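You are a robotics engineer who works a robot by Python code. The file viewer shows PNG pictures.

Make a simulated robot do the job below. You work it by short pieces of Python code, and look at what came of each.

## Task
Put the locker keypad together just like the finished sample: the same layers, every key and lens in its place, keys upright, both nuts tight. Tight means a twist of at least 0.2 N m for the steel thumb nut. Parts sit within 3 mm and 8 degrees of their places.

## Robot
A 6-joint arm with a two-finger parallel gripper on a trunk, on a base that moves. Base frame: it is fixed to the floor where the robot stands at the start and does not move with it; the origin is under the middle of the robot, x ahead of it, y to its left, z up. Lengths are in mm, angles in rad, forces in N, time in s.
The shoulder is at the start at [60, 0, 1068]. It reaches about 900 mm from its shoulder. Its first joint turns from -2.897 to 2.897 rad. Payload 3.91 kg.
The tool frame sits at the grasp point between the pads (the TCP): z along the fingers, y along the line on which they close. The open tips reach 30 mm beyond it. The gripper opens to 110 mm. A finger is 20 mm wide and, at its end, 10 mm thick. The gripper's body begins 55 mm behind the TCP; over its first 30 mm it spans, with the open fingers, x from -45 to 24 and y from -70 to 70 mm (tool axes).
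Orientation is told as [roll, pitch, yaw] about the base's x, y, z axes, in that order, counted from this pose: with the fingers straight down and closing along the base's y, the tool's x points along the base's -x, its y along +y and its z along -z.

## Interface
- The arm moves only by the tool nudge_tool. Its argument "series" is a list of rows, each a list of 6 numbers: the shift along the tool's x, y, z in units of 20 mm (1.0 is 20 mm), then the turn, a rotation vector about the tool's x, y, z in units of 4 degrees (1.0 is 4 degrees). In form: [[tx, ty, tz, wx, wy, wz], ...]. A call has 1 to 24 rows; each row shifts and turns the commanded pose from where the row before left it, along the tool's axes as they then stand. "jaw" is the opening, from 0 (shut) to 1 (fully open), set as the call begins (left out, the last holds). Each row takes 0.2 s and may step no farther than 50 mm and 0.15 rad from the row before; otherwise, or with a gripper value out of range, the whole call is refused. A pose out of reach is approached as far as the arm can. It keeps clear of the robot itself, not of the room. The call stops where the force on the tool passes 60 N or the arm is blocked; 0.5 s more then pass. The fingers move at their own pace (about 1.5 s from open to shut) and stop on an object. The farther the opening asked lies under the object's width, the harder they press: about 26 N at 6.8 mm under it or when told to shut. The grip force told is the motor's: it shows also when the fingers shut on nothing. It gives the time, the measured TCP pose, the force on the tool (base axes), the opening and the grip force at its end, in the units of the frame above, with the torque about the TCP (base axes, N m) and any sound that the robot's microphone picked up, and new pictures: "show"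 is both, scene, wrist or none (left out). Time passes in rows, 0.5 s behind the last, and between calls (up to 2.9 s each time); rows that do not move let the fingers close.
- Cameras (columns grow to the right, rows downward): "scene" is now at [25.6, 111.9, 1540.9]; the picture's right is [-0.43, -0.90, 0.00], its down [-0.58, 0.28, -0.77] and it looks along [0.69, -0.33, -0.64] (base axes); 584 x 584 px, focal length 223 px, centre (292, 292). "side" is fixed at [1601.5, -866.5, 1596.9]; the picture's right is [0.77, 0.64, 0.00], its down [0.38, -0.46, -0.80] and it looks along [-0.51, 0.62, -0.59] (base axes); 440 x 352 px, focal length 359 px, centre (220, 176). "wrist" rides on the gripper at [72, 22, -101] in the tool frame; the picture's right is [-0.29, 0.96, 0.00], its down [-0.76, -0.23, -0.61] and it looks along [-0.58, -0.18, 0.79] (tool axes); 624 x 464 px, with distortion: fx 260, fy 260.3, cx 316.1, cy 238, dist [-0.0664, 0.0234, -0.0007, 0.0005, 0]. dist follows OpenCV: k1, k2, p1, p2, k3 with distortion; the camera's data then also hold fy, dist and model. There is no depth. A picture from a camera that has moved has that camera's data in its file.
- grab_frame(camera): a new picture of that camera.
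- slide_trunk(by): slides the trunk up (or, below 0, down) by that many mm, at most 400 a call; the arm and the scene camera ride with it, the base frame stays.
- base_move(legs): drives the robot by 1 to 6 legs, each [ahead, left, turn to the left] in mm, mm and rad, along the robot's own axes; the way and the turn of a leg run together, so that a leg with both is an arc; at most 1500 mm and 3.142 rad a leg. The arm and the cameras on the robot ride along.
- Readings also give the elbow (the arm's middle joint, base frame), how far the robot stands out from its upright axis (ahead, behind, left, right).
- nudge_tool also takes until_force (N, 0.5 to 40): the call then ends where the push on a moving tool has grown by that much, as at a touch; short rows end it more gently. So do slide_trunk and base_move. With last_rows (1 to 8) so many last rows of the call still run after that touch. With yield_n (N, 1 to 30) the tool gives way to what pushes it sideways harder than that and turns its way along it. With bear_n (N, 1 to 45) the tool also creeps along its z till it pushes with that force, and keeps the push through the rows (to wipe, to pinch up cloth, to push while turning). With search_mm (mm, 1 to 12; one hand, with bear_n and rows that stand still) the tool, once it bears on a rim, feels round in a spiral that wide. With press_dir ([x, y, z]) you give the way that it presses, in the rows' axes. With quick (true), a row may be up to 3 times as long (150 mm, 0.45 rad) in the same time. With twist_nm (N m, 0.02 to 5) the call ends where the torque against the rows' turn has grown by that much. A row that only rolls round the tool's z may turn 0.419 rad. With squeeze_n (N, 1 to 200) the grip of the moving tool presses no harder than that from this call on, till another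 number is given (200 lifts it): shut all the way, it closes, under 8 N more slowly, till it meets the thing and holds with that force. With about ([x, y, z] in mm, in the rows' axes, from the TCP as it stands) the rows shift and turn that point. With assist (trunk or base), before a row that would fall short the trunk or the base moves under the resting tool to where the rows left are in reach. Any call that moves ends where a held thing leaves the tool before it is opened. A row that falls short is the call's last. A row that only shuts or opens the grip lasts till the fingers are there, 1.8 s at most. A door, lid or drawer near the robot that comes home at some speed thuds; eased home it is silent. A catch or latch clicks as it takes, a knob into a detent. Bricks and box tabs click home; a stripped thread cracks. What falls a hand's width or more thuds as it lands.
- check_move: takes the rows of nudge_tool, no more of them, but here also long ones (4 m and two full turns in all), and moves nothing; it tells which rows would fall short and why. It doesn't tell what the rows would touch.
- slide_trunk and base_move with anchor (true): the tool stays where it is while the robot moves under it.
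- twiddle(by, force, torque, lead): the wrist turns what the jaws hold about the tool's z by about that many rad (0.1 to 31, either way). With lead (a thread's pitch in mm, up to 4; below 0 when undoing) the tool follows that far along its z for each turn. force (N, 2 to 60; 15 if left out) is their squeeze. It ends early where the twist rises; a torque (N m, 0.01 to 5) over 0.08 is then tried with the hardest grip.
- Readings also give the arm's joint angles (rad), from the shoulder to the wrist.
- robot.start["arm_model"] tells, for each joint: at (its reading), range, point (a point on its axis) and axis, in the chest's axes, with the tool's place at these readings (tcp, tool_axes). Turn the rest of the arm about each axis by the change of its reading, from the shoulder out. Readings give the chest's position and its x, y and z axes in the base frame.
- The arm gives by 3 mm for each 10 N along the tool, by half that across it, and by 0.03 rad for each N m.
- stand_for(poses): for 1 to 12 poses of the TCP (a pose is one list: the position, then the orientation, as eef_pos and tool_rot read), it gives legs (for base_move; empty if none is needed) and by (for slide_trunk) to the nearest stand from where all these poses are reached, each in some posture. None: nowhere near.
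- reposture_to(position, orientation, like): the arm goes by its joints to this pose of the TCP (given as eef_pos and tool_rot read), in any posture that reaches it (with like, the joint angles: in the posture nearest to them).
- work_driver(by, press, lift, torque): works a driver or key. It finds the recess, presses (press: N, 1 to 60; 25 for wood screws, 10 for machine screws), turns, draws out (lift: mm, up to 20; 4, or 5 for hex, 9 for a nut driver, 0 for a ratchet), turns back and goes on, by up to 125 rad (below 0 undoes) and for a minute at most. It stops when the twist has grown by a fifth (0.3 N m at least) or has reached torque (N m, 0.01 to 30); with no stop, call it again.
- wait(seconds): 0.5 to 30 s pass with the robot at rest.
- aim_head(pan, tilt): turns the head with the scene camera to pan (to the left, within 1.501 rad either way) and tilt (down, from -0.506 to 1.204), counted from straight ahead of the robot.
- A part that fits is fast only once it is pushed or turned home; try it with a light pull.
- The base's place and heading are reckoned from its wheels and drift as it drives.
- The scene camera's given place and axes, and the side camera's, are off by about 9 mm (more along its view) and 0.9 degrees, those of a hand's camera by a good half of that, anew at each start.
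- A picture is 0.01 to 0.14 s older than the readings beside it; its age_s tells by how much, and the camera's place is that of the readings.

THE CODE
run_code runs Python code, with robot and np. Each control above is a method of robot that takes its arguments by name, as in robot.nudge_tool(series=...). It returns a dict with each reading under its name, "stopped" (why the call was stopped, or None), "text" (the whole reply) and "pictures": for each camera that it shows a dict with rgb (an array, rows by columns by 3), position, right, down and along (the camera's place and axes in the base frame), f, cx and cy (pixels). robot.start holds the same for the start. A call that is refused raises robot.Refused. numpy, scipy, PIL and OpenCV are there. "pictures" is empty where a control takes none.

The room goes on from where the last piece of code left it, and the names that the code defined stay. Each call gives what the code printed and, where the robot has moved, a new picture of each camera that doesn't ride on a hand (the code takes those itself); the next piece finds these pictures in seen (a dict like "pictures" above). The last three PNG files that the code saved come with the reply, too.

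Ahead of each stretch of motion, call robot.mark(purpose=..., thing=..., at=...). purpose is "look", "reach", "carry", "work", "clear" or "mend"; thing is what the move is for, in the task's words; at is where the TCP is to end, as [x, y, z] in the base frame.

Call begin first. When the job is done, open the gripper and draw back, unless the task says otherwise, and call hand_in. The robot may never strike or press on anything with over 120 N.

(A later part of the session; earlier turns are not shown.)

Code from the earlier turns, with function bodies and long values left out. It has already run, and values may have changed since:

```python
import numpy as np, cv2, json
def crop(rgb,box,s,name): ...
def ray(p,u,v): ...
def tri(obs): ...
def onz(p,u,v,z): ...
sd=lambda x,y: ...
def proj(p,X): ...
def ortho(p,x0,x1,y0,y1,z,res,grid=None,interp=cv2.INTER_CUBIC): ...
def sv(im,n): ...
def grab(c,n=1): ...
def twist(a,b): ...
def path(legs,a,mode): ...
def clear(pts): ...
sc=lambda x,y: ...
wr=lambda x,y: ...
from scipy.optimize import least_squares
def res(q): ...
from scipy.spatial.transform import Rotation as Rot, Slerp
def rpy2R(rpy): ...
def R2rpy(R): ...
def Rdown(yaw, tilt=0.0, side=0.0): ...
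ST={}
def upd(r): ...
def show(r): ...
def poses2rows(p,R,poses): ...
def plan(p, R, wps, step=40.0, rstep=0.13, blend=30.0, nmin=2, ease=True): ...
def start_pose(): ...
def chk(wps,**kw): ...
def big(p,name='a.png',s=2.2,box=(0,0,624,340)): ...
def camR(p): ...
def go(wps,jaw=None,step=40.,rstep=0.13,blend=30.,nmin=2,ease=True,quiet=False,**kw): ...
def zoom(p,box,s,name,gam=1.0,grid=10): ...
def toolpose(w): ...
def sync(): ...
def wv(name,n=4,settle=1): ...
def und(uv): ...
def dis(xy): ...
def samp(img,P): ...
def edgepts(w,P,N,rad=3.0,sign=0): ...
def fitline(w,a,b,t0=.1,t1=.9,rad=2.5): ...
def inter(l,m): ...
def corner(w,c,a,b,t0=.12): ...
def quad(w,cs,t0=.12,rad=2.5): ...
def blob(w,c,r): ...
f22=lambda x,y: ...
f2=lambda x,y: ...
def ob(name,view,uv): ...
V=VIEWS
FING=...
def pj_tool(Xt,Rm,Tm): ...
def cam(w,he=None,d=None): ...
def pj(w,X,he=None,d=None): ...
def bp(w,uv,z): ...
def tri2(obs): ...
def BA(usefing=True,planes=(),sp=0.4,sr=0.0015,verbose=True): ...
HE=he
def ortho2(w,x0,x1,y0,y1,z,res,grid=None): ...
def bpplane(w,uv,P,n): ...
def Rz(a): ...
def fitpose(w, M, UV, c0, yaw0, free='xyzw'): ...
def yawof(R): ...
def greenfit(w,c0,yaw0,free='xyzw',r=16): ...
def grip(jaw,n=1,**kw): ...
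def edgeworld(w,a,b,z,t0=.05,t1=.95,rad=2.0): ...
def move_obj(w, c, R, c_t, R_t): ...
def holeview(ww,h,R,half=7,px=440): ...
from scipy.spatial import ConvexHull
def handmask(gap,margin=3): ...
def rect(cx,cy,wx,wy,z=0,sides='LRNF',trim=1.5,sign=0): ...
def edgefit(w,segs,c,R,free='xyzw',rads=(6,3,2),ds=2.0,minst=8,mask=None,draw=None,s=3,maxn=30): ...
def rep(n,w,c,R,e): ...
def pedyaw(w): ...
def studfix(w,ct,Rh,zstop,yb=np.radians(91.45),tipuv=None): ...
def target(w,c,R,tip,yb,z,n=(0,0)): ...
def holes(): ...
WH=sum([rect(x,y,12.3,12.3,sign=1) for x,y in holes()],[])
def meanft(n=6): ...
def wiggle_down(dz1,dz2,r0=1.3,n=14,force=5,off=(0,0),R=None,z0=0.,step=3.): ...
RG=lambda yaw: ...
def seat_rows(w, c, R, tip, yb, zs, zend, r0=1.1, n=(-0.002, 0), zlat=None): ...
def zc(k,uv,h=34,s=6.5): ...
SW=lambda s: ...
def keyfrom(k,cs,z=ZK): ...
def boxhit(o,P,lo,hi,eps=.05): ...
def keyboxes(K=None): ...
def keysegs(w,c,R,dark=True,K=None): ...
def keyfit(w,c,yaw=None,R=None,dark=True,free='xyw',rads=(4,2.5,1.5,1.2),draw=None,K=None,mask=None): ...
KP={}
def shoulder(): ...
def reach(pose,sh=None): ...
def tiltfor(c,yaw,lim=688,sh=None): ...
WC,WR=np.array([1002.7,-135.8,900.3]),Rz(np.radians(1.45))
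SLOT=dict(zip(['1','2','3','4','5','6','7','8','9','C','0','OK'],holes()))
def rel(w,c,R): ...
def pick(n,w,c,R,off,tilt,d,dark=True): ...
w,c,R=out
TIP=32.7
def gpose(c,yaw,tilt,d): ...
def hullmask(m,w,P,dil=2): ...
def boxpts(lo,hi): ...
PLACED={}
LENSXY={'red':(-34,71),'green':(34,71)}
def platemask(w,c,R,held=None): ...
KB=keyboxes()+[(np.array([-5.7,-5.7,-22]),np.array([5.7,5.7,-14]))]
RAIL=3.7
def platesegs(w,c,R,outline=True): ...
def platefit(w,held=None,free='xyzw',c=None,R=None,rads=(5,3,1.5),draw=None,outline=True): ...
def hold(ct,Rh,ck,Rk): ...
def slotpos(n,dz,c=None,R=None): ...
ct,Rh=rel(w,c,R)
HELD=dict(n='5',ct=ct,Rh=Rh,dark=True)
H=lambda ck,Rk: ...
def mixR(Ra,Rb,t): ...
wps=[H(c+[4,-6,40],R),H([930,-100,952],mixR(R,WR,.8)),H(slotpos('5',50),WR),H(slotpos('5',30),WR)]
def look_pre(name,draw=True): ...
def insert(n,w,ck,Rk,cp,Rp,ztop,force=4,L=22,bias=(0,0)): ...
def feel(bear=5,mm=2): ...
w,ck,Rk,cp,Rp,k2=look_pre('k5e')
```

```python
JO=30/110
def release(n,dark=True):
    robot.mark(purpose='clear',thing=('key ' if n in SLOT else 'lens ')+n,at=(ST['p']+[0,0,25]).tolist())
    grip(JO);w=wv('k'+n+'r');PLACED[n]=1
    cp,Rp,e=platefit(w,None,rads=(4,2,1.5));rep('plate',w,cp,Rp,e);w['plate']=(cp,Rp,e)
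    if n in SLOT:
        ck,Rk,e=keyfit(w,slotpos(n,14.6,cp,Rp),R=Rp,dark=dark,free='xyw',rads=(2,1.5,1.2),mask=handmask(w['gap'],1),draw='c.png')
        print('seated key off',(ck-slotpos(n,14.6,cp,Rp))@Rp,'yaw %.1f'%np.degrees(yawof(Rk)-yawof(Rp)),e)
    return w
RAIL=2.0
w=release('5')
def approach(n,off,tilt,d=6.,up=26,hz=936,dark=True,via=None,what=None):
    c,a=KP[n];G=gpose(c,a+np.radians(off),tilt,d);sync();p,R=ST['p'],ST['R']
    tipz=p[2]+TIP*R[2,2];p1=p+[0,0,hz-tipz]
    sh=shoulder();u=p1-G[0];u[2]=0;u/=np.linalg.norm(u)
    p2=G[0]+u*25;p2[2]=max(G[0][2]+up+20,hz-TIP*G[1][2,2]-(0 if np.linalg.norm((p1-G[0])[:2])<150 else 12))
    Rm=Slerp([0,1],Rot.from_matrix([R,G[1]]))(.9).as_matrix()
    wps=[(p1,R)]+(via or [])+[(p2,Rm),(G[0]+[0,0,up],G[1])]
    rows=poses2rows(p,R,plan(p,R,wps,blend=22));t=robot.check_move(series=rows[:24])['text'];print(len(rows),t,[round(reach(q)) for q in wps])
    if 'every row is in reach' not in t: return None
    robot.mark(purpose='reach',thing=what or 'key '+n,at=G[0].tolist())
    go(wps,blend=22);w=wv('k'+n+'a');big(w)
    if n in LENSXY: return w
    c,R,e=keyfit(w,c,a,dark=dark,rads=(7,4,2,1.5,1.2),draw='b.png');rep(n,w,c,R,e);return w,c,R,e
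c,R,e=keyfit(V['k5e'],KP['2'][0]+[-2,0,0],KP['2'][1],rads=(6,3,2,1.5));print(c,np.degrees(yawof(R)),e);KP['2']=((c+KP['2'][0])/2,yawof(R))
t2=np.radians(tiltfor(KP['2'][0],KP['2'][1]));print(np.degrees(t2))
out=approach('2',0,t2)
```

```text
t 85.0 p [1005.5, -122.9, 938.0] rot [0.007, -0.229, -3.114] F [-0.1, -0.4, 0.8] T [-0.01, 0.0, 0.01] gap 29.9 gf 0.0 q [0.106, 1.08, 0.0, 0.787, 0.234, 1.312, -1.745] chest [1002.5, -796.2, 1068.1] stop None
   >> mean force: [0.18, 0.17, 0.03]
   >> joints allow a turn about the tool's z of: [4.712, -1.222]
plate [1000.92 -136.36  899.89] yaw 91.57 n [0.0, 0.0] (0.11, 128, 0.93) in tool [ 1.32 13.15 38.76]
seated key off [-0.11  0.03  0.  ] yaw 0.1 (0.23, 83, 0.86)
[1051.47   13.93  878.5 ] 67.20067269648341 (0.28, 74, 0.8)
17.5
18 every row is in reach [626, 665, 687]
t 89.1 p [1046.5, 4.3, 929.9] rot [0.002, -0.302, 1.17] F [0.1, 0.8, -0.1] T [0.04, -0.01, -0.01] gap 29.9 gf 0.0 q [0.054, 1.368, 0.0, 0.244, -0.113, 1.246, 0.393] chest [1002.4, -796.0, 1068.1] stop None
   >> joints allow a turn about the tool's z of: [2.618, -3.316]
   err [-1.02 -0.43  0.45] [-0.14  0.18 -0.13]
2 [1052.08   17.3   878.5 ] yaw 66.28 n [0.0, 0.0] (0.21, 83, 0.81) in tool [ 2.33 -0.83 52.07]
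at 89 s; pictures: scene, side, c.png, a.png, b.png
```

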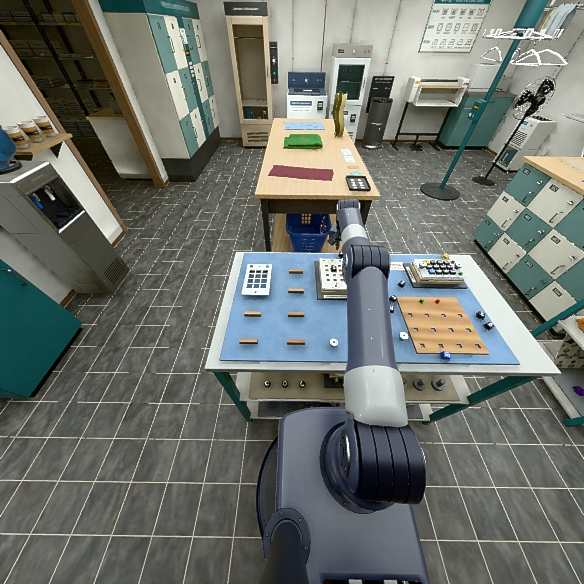

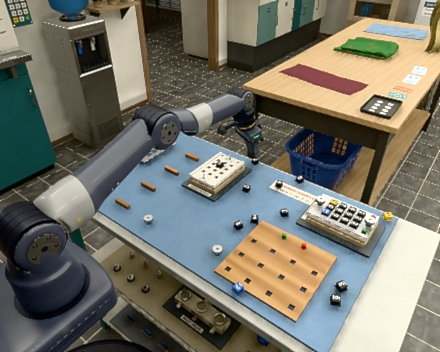

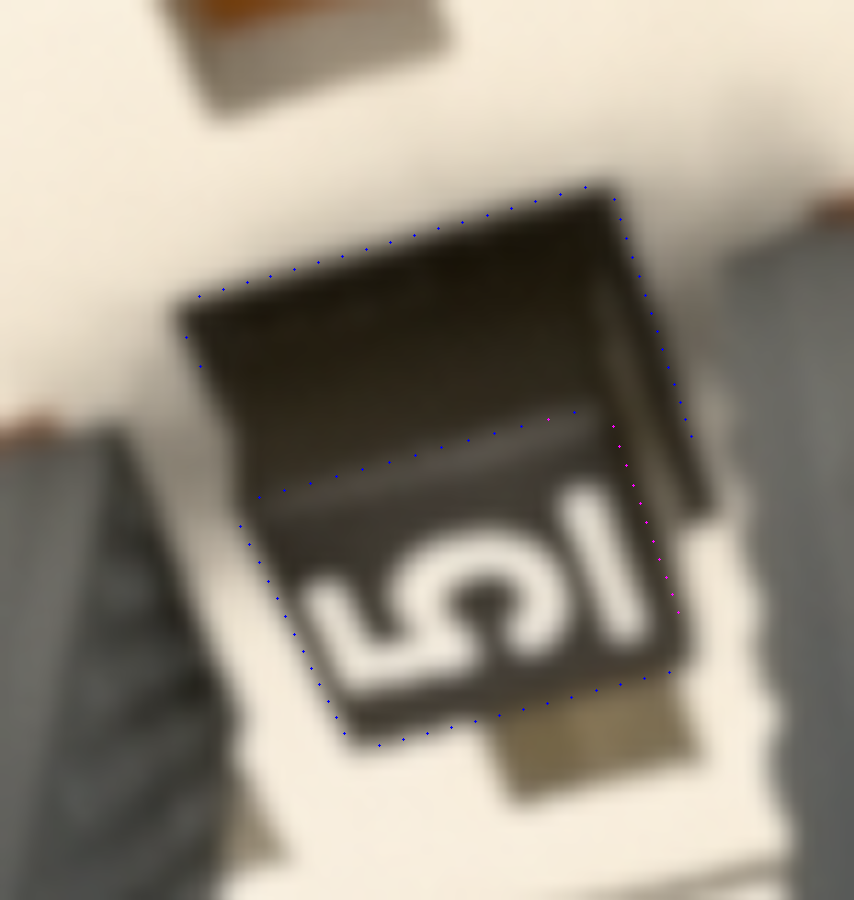

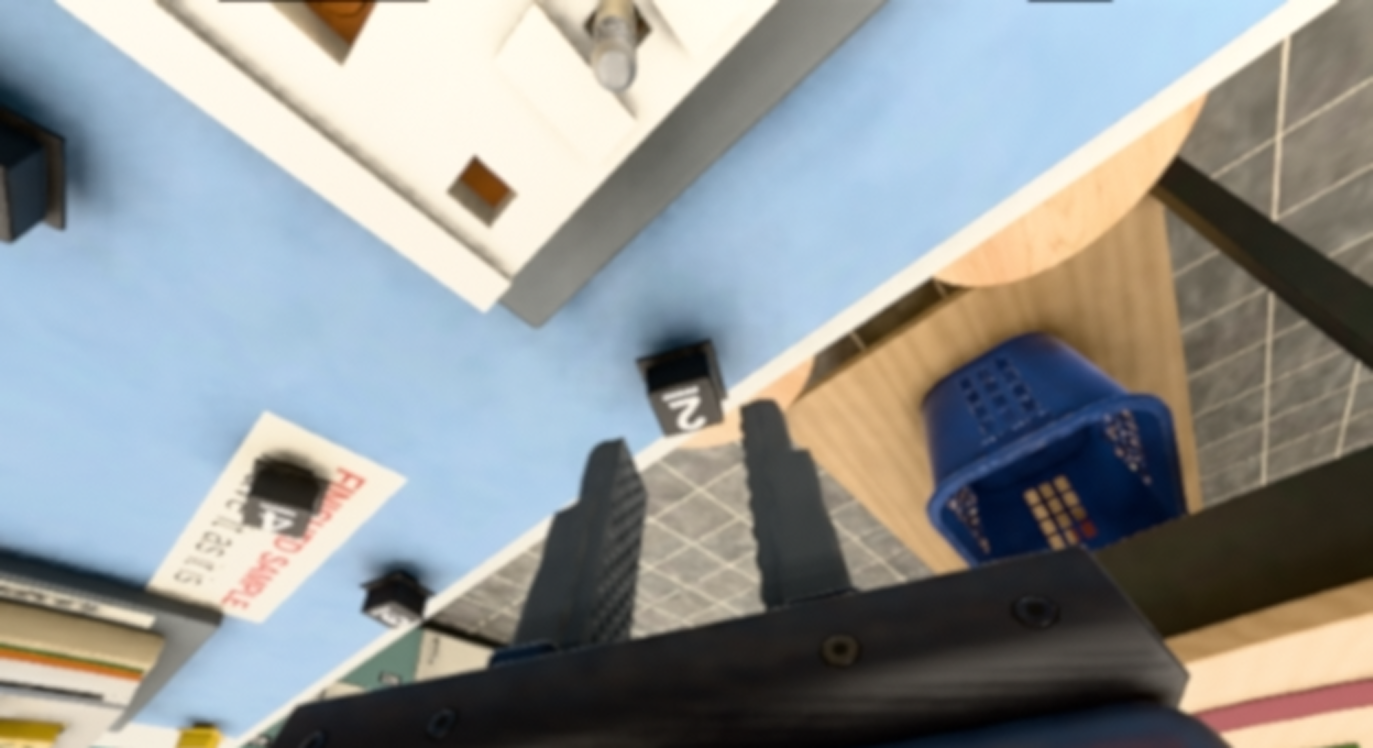

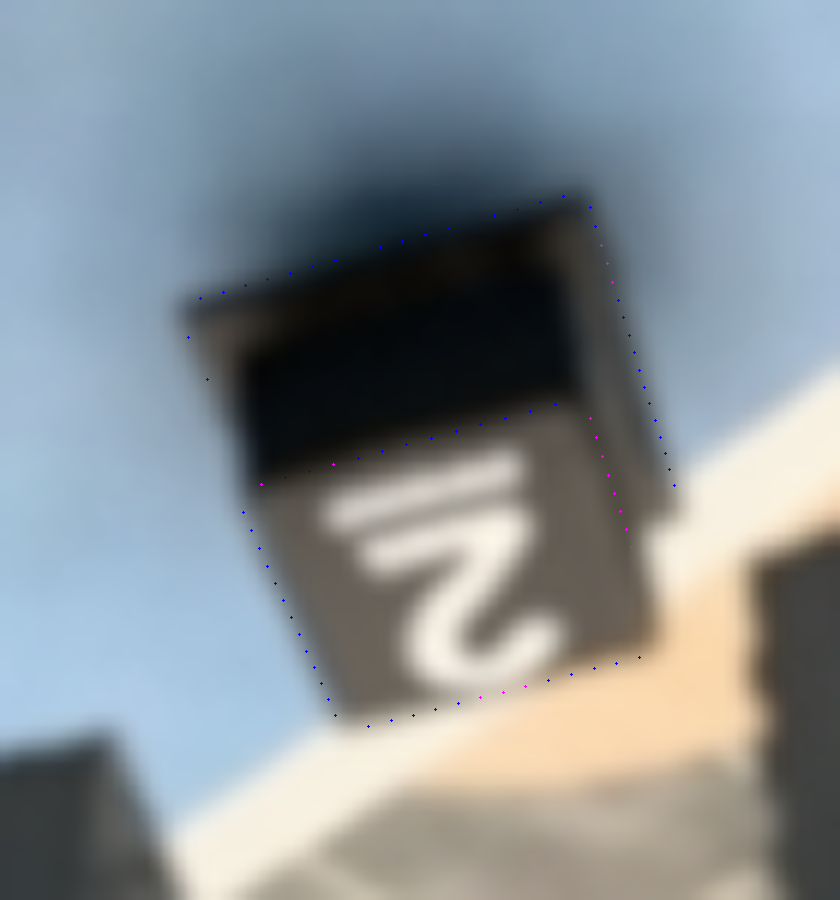

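```python
def pick(n,w,c,R,off,tilt,d,dark=True):
    yaw=yawof(R)+np.radians(off);G=gpose(c,yaw,tilt,d)
    r=go([(G[0]+[0,0,d+4],G[1]),G],step=12,blend=4,until_force=5,quiet=True)
    if r['stopped']: show(r);return None
    r=grip(12/110);w1=wv('k'+n+'b')
    # height of the cap under the hand: mean of the two pose readings and of the ordered step
    zs=np.array([w1['p'][2],r['eef_pos'][2],G[0][2],G[0][2]+w['eef'][0][2]-w['p'][2]]);dz=w1['p'][2]-zs.mean();print('z readings',zs-zs.mean())
    c0=w1['p']+w1['R']@(G[1].T@(c-G[0]));c0[2]=c[2]+dz
    Rk=Rz(np.arctan2(w1['R'][1,1],w1['R'][0,1])-np.pi/2-np.radians(off)-np.pi/2)
    c1,R1,e=keyfit(w1,c0,R=Rk,dark=dark,free='xy',rads=(3,2,1.5,1.2),draw='c.png',mask=handmask(w1['gap'],1));rep('held',w1,c1,R1,e)
    cz,_,e2=keyfit(w1,c1,R=R1,dark=dark,free='xyz',rads=(1.2,1.2),mask=handmask(w1['gap'],1));print('free z',cz-c1,e2)
    ct,Rh=rel(w1,c1,R1);HELD.update(n=n,ct=ct,Rh=Rh,dark=dark,c=c1,R=R1,off=off)
    return abs(r['finger_gap']-18.6)<.8 and e[2]>.6
def carry(n,pre=29,turn=None,lift=None,hz=953):
    c,R=HELD['c'],HELD['R'];s=slotpos(n,0);u=s-c;u[2]=0;D=np.linalg.norm(u);u/=D
    a=yawof(R);da=(yawof(WR)-a+np.pi)%(2*np.pi)-np.pi if turn is None else turn
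    Rr=lambda t:Rz(a+da*t-np.pi/2)
    wps=[H(c+u*3+[0,0,lift or 32],R)]
    ds=[max(20,D-125),D-15] if D>150 else [25,D-15]
    wps+=[H(np.r_[(c+u*ds[0])[:2],hz],Rr(.5 if D>150 else .3)),H(np.r_[(c+u*ds[1])[:2],hz],Rr(.97)),H(slotpos(n,pre),Rr(1))]
    p,Rt=ST['p'],ST['R'];rows=poses2rows(p,Rt,plan(p,Rt,wps,blend=22));t=robot.check_move(series=rows[:24])['text'];print(len(rows),t,[round(reach(q)) for q in wps])
    if 'every row is in reach' not in t: return None
    robot.mark(purpose='carry',thing=('key ' if n in SLOT else 'lens ')+n,at=H(slotpos(n,15),WR)[0].tolist())
    return go(wps,blend=22)
w,c,R,e=out
if pick('2',w,c,R,0,t2,6) and carry('2'):
    w,ck,Rk,cp,Rp,k2=look_pre('k2c');big(w)
```

```text
t 91.6 p [1046.9, 8.4, 903.9] rot [0.002, -0.307, 1.154] F [0.3, -0.4, -0.1] T [-0.01, 0.01, 0.03] gap 18.9 gf 26.0 q [0.056, 1.412, 0.0, 0.232, -0.12, 1.211, 0.41] chest [1002.4, -796.0, 1068.1] stop None
   >> mean force: [0.06, -0.3, 0.16]
   >> joints allow a turn about the tool's z of: [2.618, -3.316]
z readings [ 0.05 -0.05 -0.5   0.5 ]
held [1051.98   16.81  878.55] yaw 66.20 n [0.0, 0.0] (0.3, 43, 0.81) in tool [-2.44 -0.31 27.47]
free z [-1.43 -2.25  2.86] (0.22, 43, 0.88)
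7 every row is in reach [687, 669, 591, 574]
t 93.4 p [1001.5, -105.6, 954.6] rot [-0.001, -0.306, 1.602] F [-1.8, 0.1, -0.6] T [0.01, 0.02, 0.03] gap 18.9 gf 25.8 q [0.028, 0.925, 0.0, 1.052, 0.016, 0.855, -0.042] chest [1002.3, -796.4, 1068.1] stop None
   >> joints allow a turn about the tool's z of: [2.967, -2.967]
   err [-0.17  0.34 -0.15] [-0.04 -0.15  0.32]
plate [1002.5  -135.09  900.76] yaw 91.53 n [0.0, 0.0] (0.16, 184, 0.89) in tool [43.96  0.6  42.72]
key refit shift (tool) [-0.09 -0.08  0.03] (0.35, 43, 0.77)
stem end rel. hole [ 0.76 -0.88  6.58] yaw off 0.27 lean [-0.001, -0.001]
at 93 s; pictures: scene, side, b.png, c.png, a.png
```

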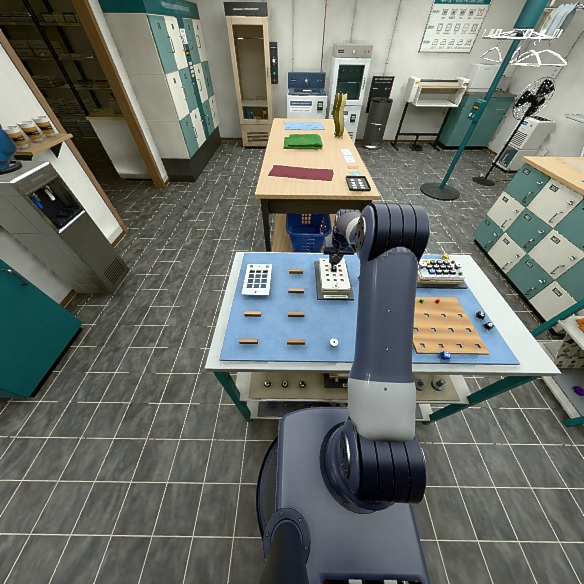

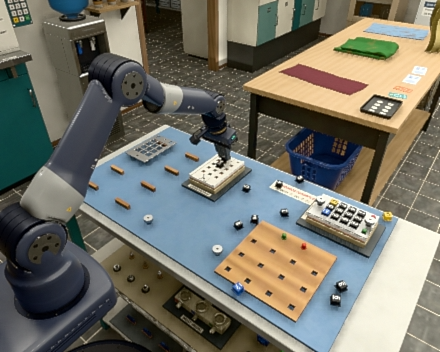

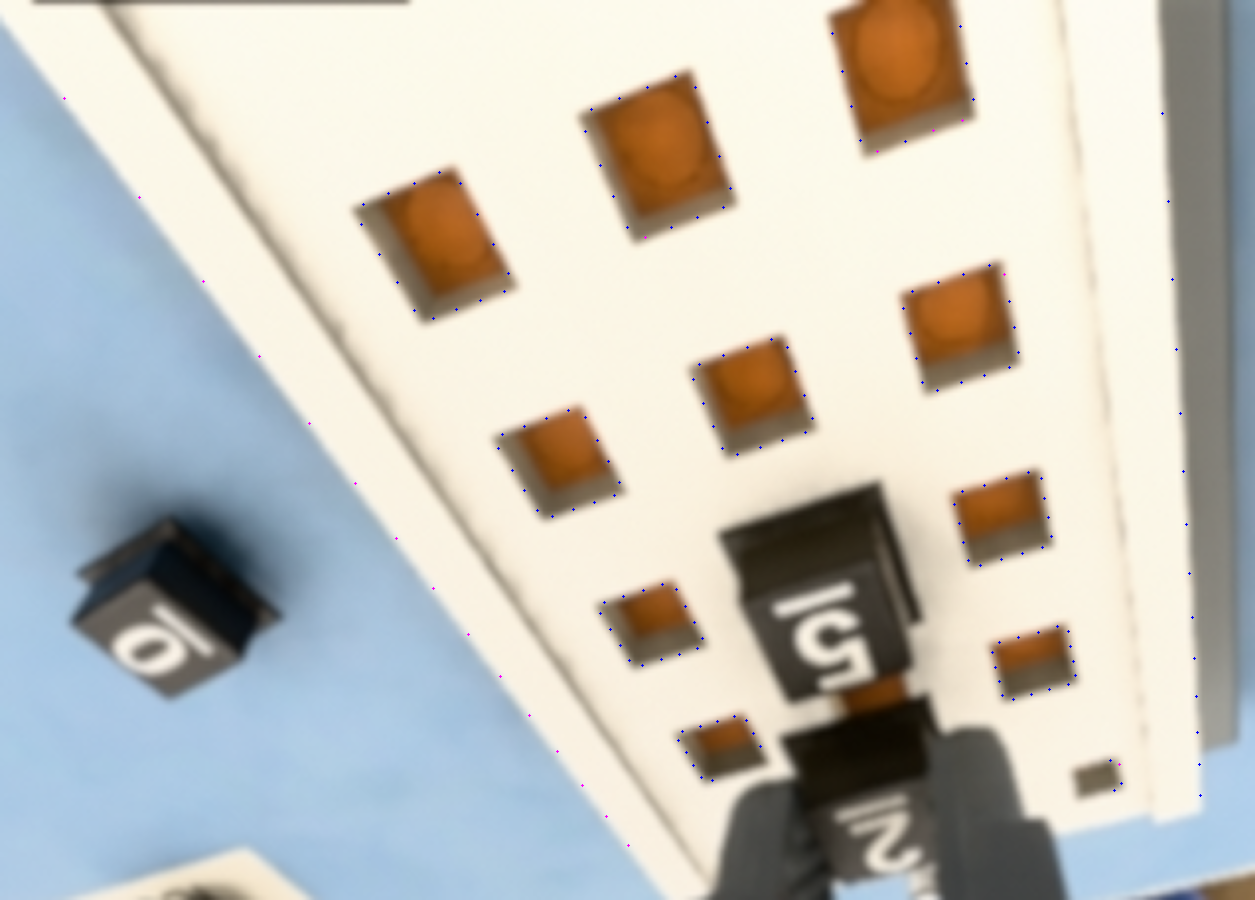

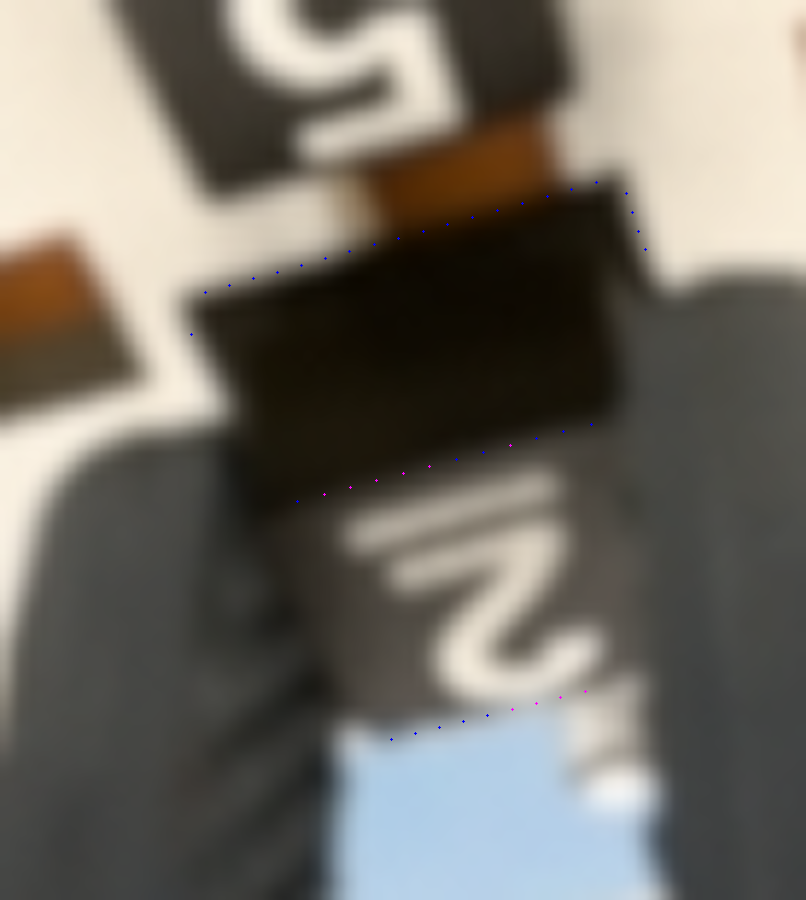

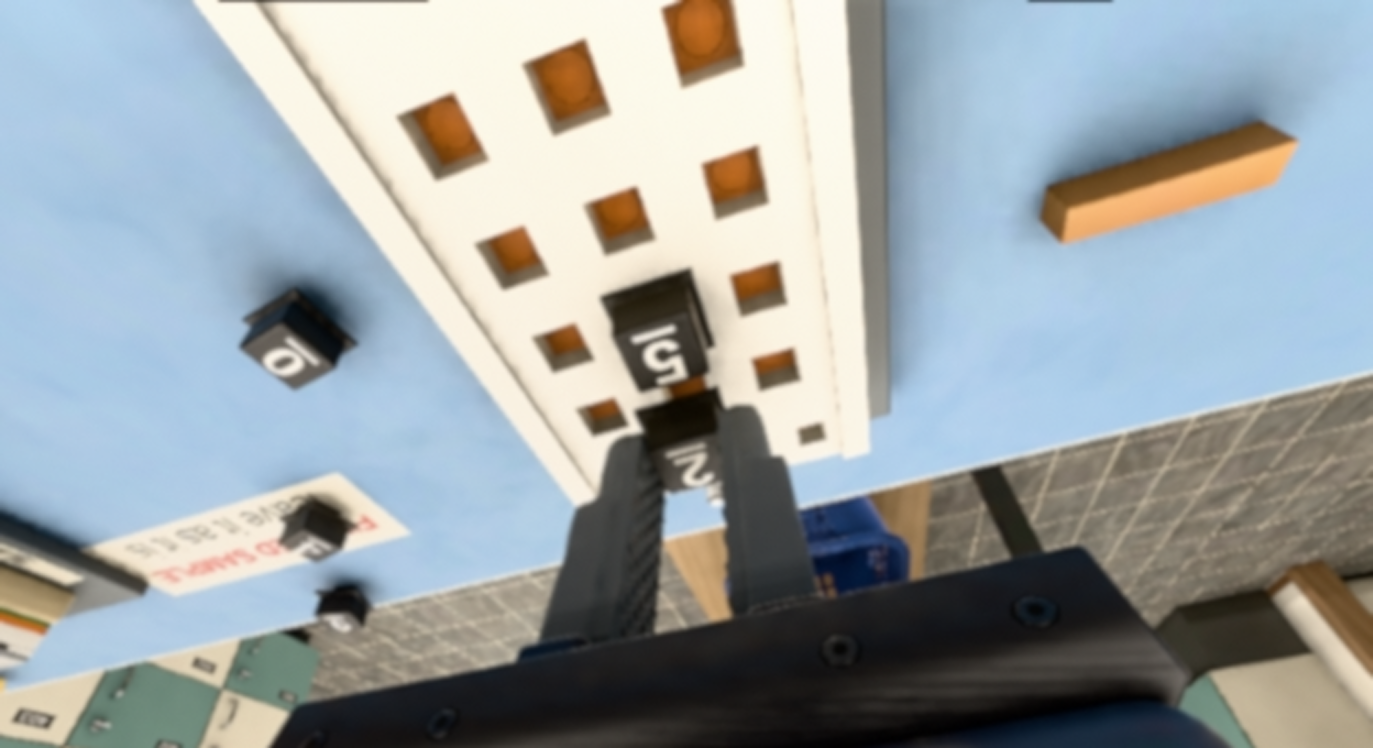

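```python
def seat(n,w,ck,Rk,cp,Rp,ztop=14.8,bias=(0.3,0)):
    r=insert(n,w,ck,Rk,cp,Rp,ztop,bias=bias,L=21.2)
    w,ck,Rk,cp,Rp,k2=look_pre('k'+n+'d',False);top=ck[2]-cp[2]
    if r['stopped'] and top>19.3:
        robot.mark(purpose='work',thing=('key ' if n in SLOT else 'lens ')+n,at=(ST['p']-[0,0,6]).tolist())
        feel();w,ck,Rk,cp,Rp,k2=look_pre('k'+n+'e',False);top=ck[2]-cp[2]
    print('cap top over plate %.1f'%top);return top
top=seat('2',w,ck,Rk,cp,Rp)
if top<17: w=release('2');big(w)
```

```text
t 95.1 p [1001.5, -105.4, 941.6] rot [0.001, -0.308, 1.593] F [-0.9, -0.9, 0.7] T [0.02, 0.04, 0.03] gap 18.9 gf 26.1 q [0.026, 0.946, 0.0, 1.058, 0.014, 0.833, -0.031] chest [1002.2, -796.4, 1068.1] stop None
   >> joints allow a turn about the tool's z of: [2.967, -2.967]
plate [1002.08 -135.57  899.57] yaw 91.19 n [0.0, 0.0] (0.18, 180, 0.83) in tool [40.15 -0.15 30.23]
key refit shift (tool) [-0.96 -0.03  0.3 ] (0.67, 31, 0.48)
stem end rel. hole [ 0.11 -0.74 -6.54] yaw off 0.10 lean [0.002, 0.001]
cap top over plate 15.5
t 95.6 p [1001.5, -105.9, 941.8] rot [0.003, -0.306, 1.592] F [0.6, 0.3, 0.9] T [-0.04, 0.01, 0.0] gap 30.4 gf 0.0 q [0.028, 0.946, 0.0, 1.056, 0.014, 0.833, -0.033] chest [1002.4, -796.4, 1068.1] stop None
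   >> mean force: [-0.36, -0.08, 0.08]
   >> joints allow a turn about the tool's z of: [2.967, -2.967]
plate [1001.55 -136.19  901.28] yaw 91.22 n [0.0, 0.0] (0.19, 159, 0.84) in tool [40.05  0.89 29.82]
seated key off [0.09 0.7  0.  ] yaw -0.7 (0.35, 70, 0.59)
at 96 s; pictures: scene, side, c.png, a.png
```

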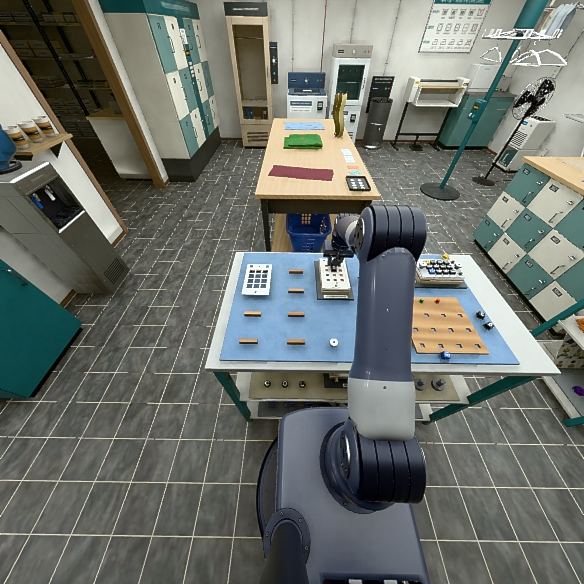

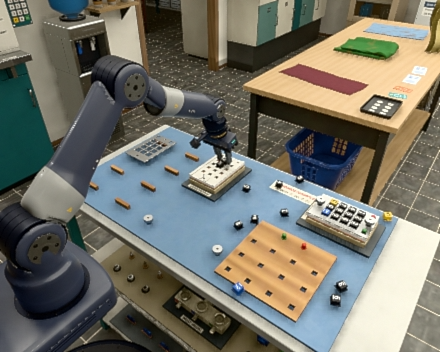

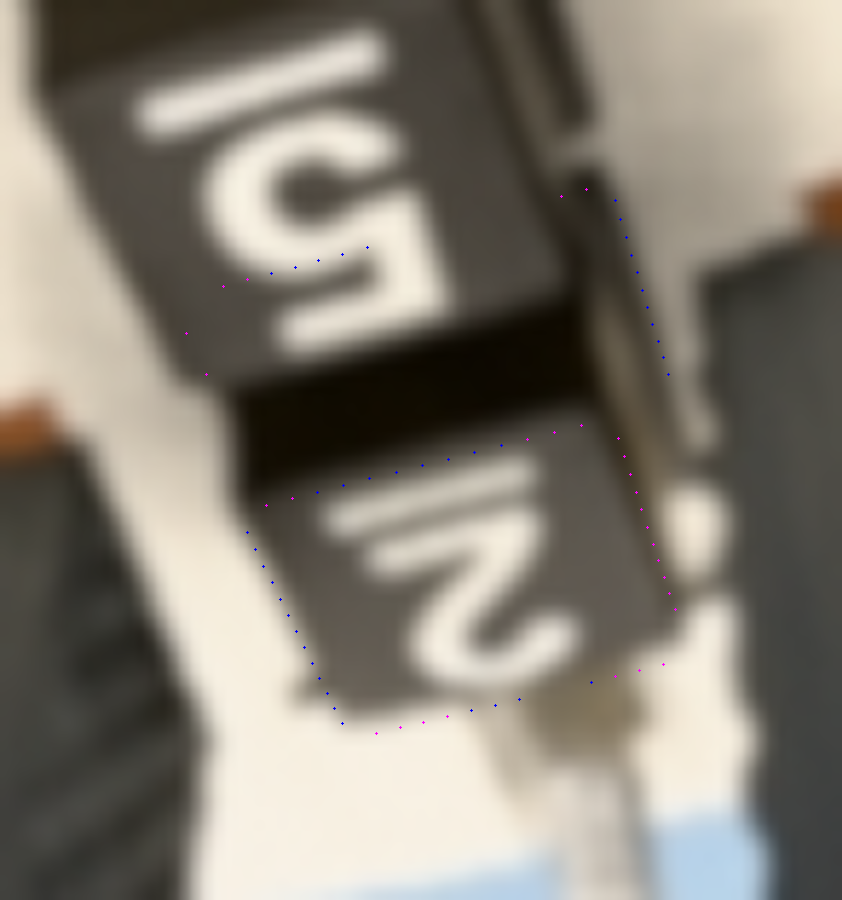

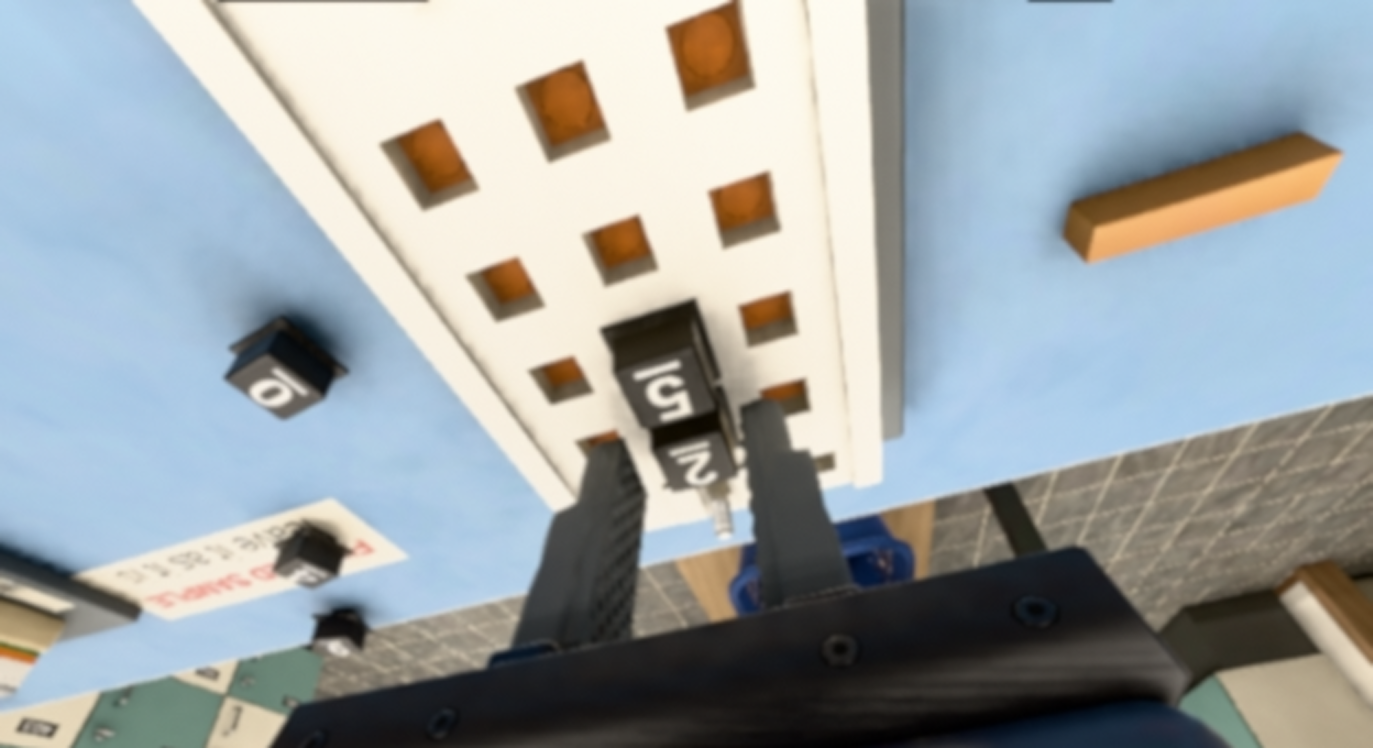

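```python
CAL=[]
def addcal(obj,k,c,R):
    w=V[k];o,C=cam(w);CAL.append((obj,k,C.T@(c-o),C.T@R))
def fullplate(k,placed,held=None):
    global PLACED
    keep=PLACED;PLACED={n:1 for n in placed};w=V[k]
    h=None if held is None else (w['p']+w['R']@held[0],w['R']@held[1],KB)
    c,R,e=platefit(w,h,'xyzw',outline=False);c,R,e=edgefit(w,platesegs(w,c,R,False),c,R,'xyzwt',rads=(1.5,1.5),mask=platemask(w,c,R,h))
    best=None
    for rz in np.arange(0,4.1,.25):
        o=(cam(w)[0]-c)@R;s=(rect(0,0,104,168,z=rz,sides='R',sign=-1,trim=4) if o[0]<50 else [])+rect(0,0,104,168,z=rz,sides='L',sign=-1,trim=4)
        pts=np.vstack([a+(b-a)*np.linspace(0,1,20)[:,None] for a,b,_ in s]);P=pj(w,pts@R.T+c);m=platemask(w,c,R,h)
        ok=(P[:,0]>4)&(P[:,0]<620)&(P[:,1]>4)&(P[:,1]<400);pts=pts[ok];P=P[ok];ok=m[P[:,1].round().astype(int),P[:,0].round().astype(int)]==0;pts=pts[ok];P=P[ok]
        T=pj(w,(pts+[0,.1,0])@R.T+c)-P;T/=np.linalg.norm(T,axis=1)[:,None];_,_,d=edgepts(w,P,np.c_[-T[:,1],T[:,0]],2);sc_=np.median(np.abs(d))
        if best is None or sc_<best[0]: best=(round(sc_,2),rz)
    PLACED=keep;rep(k,w,c,R,e);print('   rail',best);addcal('white',k,c,R)
h5=(np.array([-2,-.27,23.95]),V['k5b']['R'].T@Rz(np.radians(47.54-90)));h2=(HELD['ct'],HELD['Rh'])
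fullplate('Wp',[]);fullplate('k5c',[],h5);fullplate('k5d',[],h5);fullplate('k5e',[],h5);fullplate('k5r',['5']);fullplate('k2c',['5'],h2);fullplate('k2d',['5'],h2);fullplate('k2r',['5','2'])
ST_=SW(22)+rect(-34,71,12.5,12.5,sign=1)[:0]
for k in('M','k5a','k5b'):
    c,R,e=edgefit(V[k],ST_,[697.2,-156.3,875.2],Rz(np.radians(1.6)),'xyzw',rads=(6,3,1.5));c,R,e=edgefit(V[k],ST_,c,R,'xyzwt',rads=(1.5,1.5));rep(k,V[k],c,R,e);addcal('steel',k,c,R)
for k in 'DEFS':
    c,R,e=edgefit(V[k],WH,[703.4,-376.8,880.6],Rz(np.radians(1.55)),'xyzw',rads=(4,2,1.5));c,R,e=edgefit(V[k],WH,c,R,'xyzwt',rads=(1.5,1.5));rep(k,V[k],c,R,e);addcal('white0',k,c,R)
def calib(apply=False,pri=1.0):
    objs=sorted({c[0] for c in CAL})
    def un(x): return {'T':HE['T']+x[:3],'R':Rot.from_rotvec(x[3:6]).as_matrix()@HE['R']},{o:x[6+4*i:10+4*i] for i,o in enumerate(objs)}
    def res(x,show=False):
        he,ob=un(x);r=[x[:3]/(4*pri),x[3:6]/.008]
        for o,k,t,Rc in CAL:
            w=V[k];oo,C=cam(w,he);c=oo+C@t;R=C@Rc;dr=Rot.from_matrix(R@Rz(ob[o][3]).T).as_rotvec()
            r+=[(c-ob[o][:3])/.7,dr/.004]
            if show: print(k,c-ob[o][:3],dr*1000)
        return np.concatenate(r)
    x0=np.zeros(6+4*len(objs))
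    for i,o in enumerate(objs):
        _,k,t,Rc=[c for c in CAL if c[0]==o][0];oo,C=cam(V[k]);x0[6+4*i:9+4*i]=oo+C@t;x0[9+4*i]=.026
    s=least_squares(res,x0,loss='soft_l1',f_scale=1.5);he,ob=un(s.x);sd=np.sqrt(np.diag(np.linalg.inv(s.jac.T@s.jac)))
    res(s.x,True);print('dT',s.x[:3],sd[:3],'dR mrad',s.x[3:6]*1e3,sd[3:6]*1e3,ob);return he,ob
he,ob=calib()
```

```text
Wp [1003.12 -136.09  900.15] yaw 91.44 n [-0.0033, 0.0013] (0.1, 192, 1.0) in tool [ 0.42 -0.8  25.31]
   rail (np.float64(0.11), np.float64(3.0))
k5c [ 999.74 -136.64  900.67] yaw 91.44 n [-0.0004, -0.005] (0.09, 131, 0.99) in tool [ 1.92 12.73 53.71]
   rail (np.float64(0.07), np.float64(3.25))
k5d [1000.21 -136.48  900.88] yaw 91.40 n [0.0016, -0.0058] (0.1, 125, 0.97) in tool [ 2.68 13.02 45.16]
   rail (np.float64(0.12), np.float64(3.0))
k5e [1000.67 -137.16  899.8 ] yaw 91.38 n [0.0022, -0.0049] (0.09, 120, 1.0) in tool [ 0.89 13.28 39.26]
   rail (np.float64(0.1), np.float64(3.25))
k5r [1000.89 -136.37  899.85] yaw 91.47 n [0.0002, -0.0038] (0.1, 119, 1.0) in tool [ 1.3  13.16 38.81]
   rail (np.float64(0.1), np.float64(3.0))
k2c [1002.56 -134.9   900.4 ] yaw 91.46 n [-0.0027, -0.0016] (0.14, 155, 1.0) in tool [43.89  0.52 43.13]
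   rail (np.float64(0.19), np.float64(3.0))
k2d [1002.14 -135.43  899.28] yaw 91.13 n [-0.0017, -0.0009] (0.15, 149, 0.98) in tool [40.1  -0.21 30.54]
   rail (np.float64(0.16), np.float64(2.75))
k2r [1001.63 -136.05  900.98] yaw 91.12 n [-0.0041, -0.0005] (0.15, 131, 0.98) in tool [40.    0.81 30.15]
   rail (np.float64(0.19), np.float64(3.0))
M [ 697.35 -156.37  875.24] yaw 91.59 n [-0.0037, -0.0008] (0.11, 261, 1.0) in tool [  0.64 157.66  40.66]
k5a [ 696.45 -156.84  874.25] yaw 91.52 n [-0.0073, -0.0017] (0.26, 281, 0.87) in tool [ 17.01 150.3   52.68]
k5b [ 695.13 -156.5   874.59] yaw 91.53 n [-0.0067, -0.0047] (0.28, 219, 0.82) in tool [ 12.93 149.7   24.4 ]
D [ 703.56 -376.36  880.55] yaw 91.55 n [-0.0037, -0.0009] (0.12, 172, 1.0) in tool [-23.26 152.35  83.48]
E [ 703.08 -378.34  881.29] yaw 91.60 n [-0.0024, 0.0015] (0.12, 101, 1.0) in tool [  1.76 155.96  31.91]
F [ 703.87 -377.25  881.34] yaw 91.80 n [-0.0016, 0.004] (0.1, 89, 1.0) in tool [  0.7  154.86  20.2 ]
S [ 702.96 -376.88  879.39] yaw 91.48 n [-0.0034, 0.0003] (0.13, 192, 0.99) in tool [ 0.47  0.25 46.99]
Wp [ 0.86 -0.29  0.15] [-1.23  0.15  0.59]
k5c [-0.67 -0.01  0.42] [ 1.27 -0.34  1.32]
k5d [-0.19  0.2   0.63] [2.13 1.61 0.72]
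k5e [ 0.26 -0.45 -0.45] [1.2  2.26 0.28]
k5r [ 0.49  0.33 -0.4 ] [0.12 0.28 1.82]
k2c [ 0.18  0.63 -0.02] [1.63 1.1  2.02]
k2d [-0.2   0.1  -1.14] [ 0.96  2.09 -3.85]
k2r [-0.71 -0.51  0.56] [ 0.57 -0.39 -3.94]
M [0.26 0.36 0.78] [ 0.83 -0.27  0.25]
k5a [ 0.43 -0.39 -0.51] [-0.93 -4.72 -0.2 ]
k5b [-0.82  0.02 -0.17] [ 2.06 -4.12 -0.05]
D [ 0.1   0.88 -0.16] [ 1.03 -0.37 -0.86]
E [-0.25 -1.1   0.59] [-1.39  0.94 -0.01]
F [ 0.59 -0.01  0.65] [-3.97  1.75  3.39]
S [-0.4   0.1  -1.82] [-0.24 -0.03 -2.23]
dT [ 1.25  0.09 -1.21] [0.59 0.49 2.06] dR mrad [-3.38 -0.16  1.75] [1.17 1.08 3.44] {'steel': array([ 696.67, -157.74,  876.14,    0.03]), 'white': array([1001.9 , -137.1 ,  901.13,    0.02]), 'white0': array([ 702.93, -378.25,  882.37,    0.03])}
at 96 s; pictures: none, as the robot has not moved
```

```python
HE={'T':HE['T']+[1.35,0.05,-2.2],'R':he['R']}
he2,ob=calib(pri=.02)
RAIL=3.0;TIP=30.5
WC=ob['white'][:3].copy();WR=Rz(np.radians(1.25));ZK=WC[2]-22.4;ZT=WC[2]+19.3;print(WC,ZK,ZT)
print([(pj_tool(Xt,HE['R'],HE['T'])-uv).round(1).tolist() for Xt,uv in FING])
def gpose(c,yaw,tilt,d):
    R=Rdown(yaw,tilt);return np.array(c)-[0,0,d]-TIP*R[:,2],R
for n,k in [('0','k2r'),('7','A'),('3','A'),('4','A'),('9','B'),('C','B')]:
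    c,R,e=keyfit(V[k],[*KP[n][0][:2],ZK],KP[n][1],dark=n!='C',rads=(5,3,2,1.5),mask=handmask(V[k]['gap'],1));KP[n]=(c,yawof(R));print(n,c,'%.1f'%np.degrees(yawof(R)),e)
def seat(n,w,ck,Rk,cp,Rp,ztop=14.4,bias=(0.,0),L=20.6):
    r=insert(n,w,ck,Rk,cp,Rp,ztop,bias=bias,L=L)
    w,ck,Rk,cp,Rp,k2=look_pre('k'+n+'d',False);top=ck[2]-cp[2]
    if r['stopped'] and top>18.8:
        robot.mark(purpose='work',thing=('key ' if n in SLOT else 'lens ')+n,at=(ST['p']-[0,0,6]).tolist())
        feel();w,ck,Rk,cp,Rp,k2=look_pre('k'+n+'e',False);top=ck[2]-cp[2]
    print('cap top over plate %.1f'%top);return top
t9=np.radians(tiltfor(KP['9'][0],KP['9'][1]));print(np.degrees(t9))
out=approach('9',0,t9,hz=938)
```

```text
Wp [ 0.71 -0.23  0.19] [-0.96  0.26  0.58]
k5c [-0.55  0.12  0.43] [ 1.21 -0.07  1.33]
k5d [-0.08  0.33  0.64] [2.07 1.89 0.72]
k5e [ 0.39 -0.31 -0.44] [1.14 2.53 0.28]
k5r [ 0.61  0.47 -0.39] [0.06 0.55 1.82]
k2c [ 0.06  0.4  -0.05] [1.9  1.14 2.03]
k2d [-0.33 -0.12 -1.17] [ 1.23  2.13 -3.84]
k2r [-0.84 -0.73  0.54] [ 0.84 -0.35 -3.94]
M [0.13 0.44 0.81] [ 1.1  -0.16  0.24]
k5a [ 0.52 -0.42 -0.52] [-0.78 -4.48 -0.2 ]
k5b [-0.72 -0.01 -0.18] [ 2.21 -3.89 -0.04]
D [ 0.09  0.88 -0.15] [ 1.3  -0.26 -0.86]
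E [-0.25 -1.11  0.59] [-1.12  1.06 -0.01]
F [ 0.6  -0.03  0.64] [-3.7   1.86  3.39]
S [-0.39  0.12 -1.84] [ 0.03  0.09 -2.23]
dT [-0.01 -0.    0.  ] [0.08 0.08 0.08] dR mrad [-0.1  -0.27 -0.23] [1.   1.02 2.8 ] {'steel': array([ 696.8 , -157.91,  877.12,    0.03]), 'white': array([1002.05, -137.22,  902.08,    0.02]), 'white0': array([ 702.93, -378.31,  883.39,    0.03])}
[1002.05 -137.22  902.08] 879.6841528049828 921.3841528049827
[[1.5, -0.3], [2.0, 0.2], [-2.0, 0.3], [-1.6, 1.3]]
0 [1118.27 -133.19  879.68] 9.1 (0.58, 88, 0.53)
7 [1274.33 -155.57  879.68] 44.3 (0.58, 88, 0.56)
3 [1515.63 -297.95  879.68] -117.8 (0.46, 86, 0.63)
4 [1186.77  -43.84  879.68] 15.2 (0.45, 88, 0.58)
9 [1231.16   18.31  879.68] 72.5 (0.2, 75, 0.77)
C [1518.5    18.28  879.68] -58.1 (0.18, 88, 0.7)
26.0
9 every row is in reach [576, 675, 687]
t 98.5 p [1227.9, 8.1, 926.4] rot [0.006, -0.457, 1.263] F [0.1, -0.9, 0.0] T [0.0, 0.01, 0.05] gap 30.4 gf 0.0 q [0.318, 1.401, 0.0, 0.218, 0.0, 1.065, 0.014] chest [1002.0, -796.5, 1067.7] stop None
   >> joints allow a turn about the tool's z of: [2.967, -2.967]
   err [ 0.75  2.55 -0.7 ] [ 0.27  0.24 -0.  ]
9 [1229.16   17.58  879.68] yaw 72.62 n [0.0, 0.0] (0.47, 83, 0.66) in tool [11.33  0.67 47.19]
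at 99 s; pictures: scene, side, a.png, b.png
```

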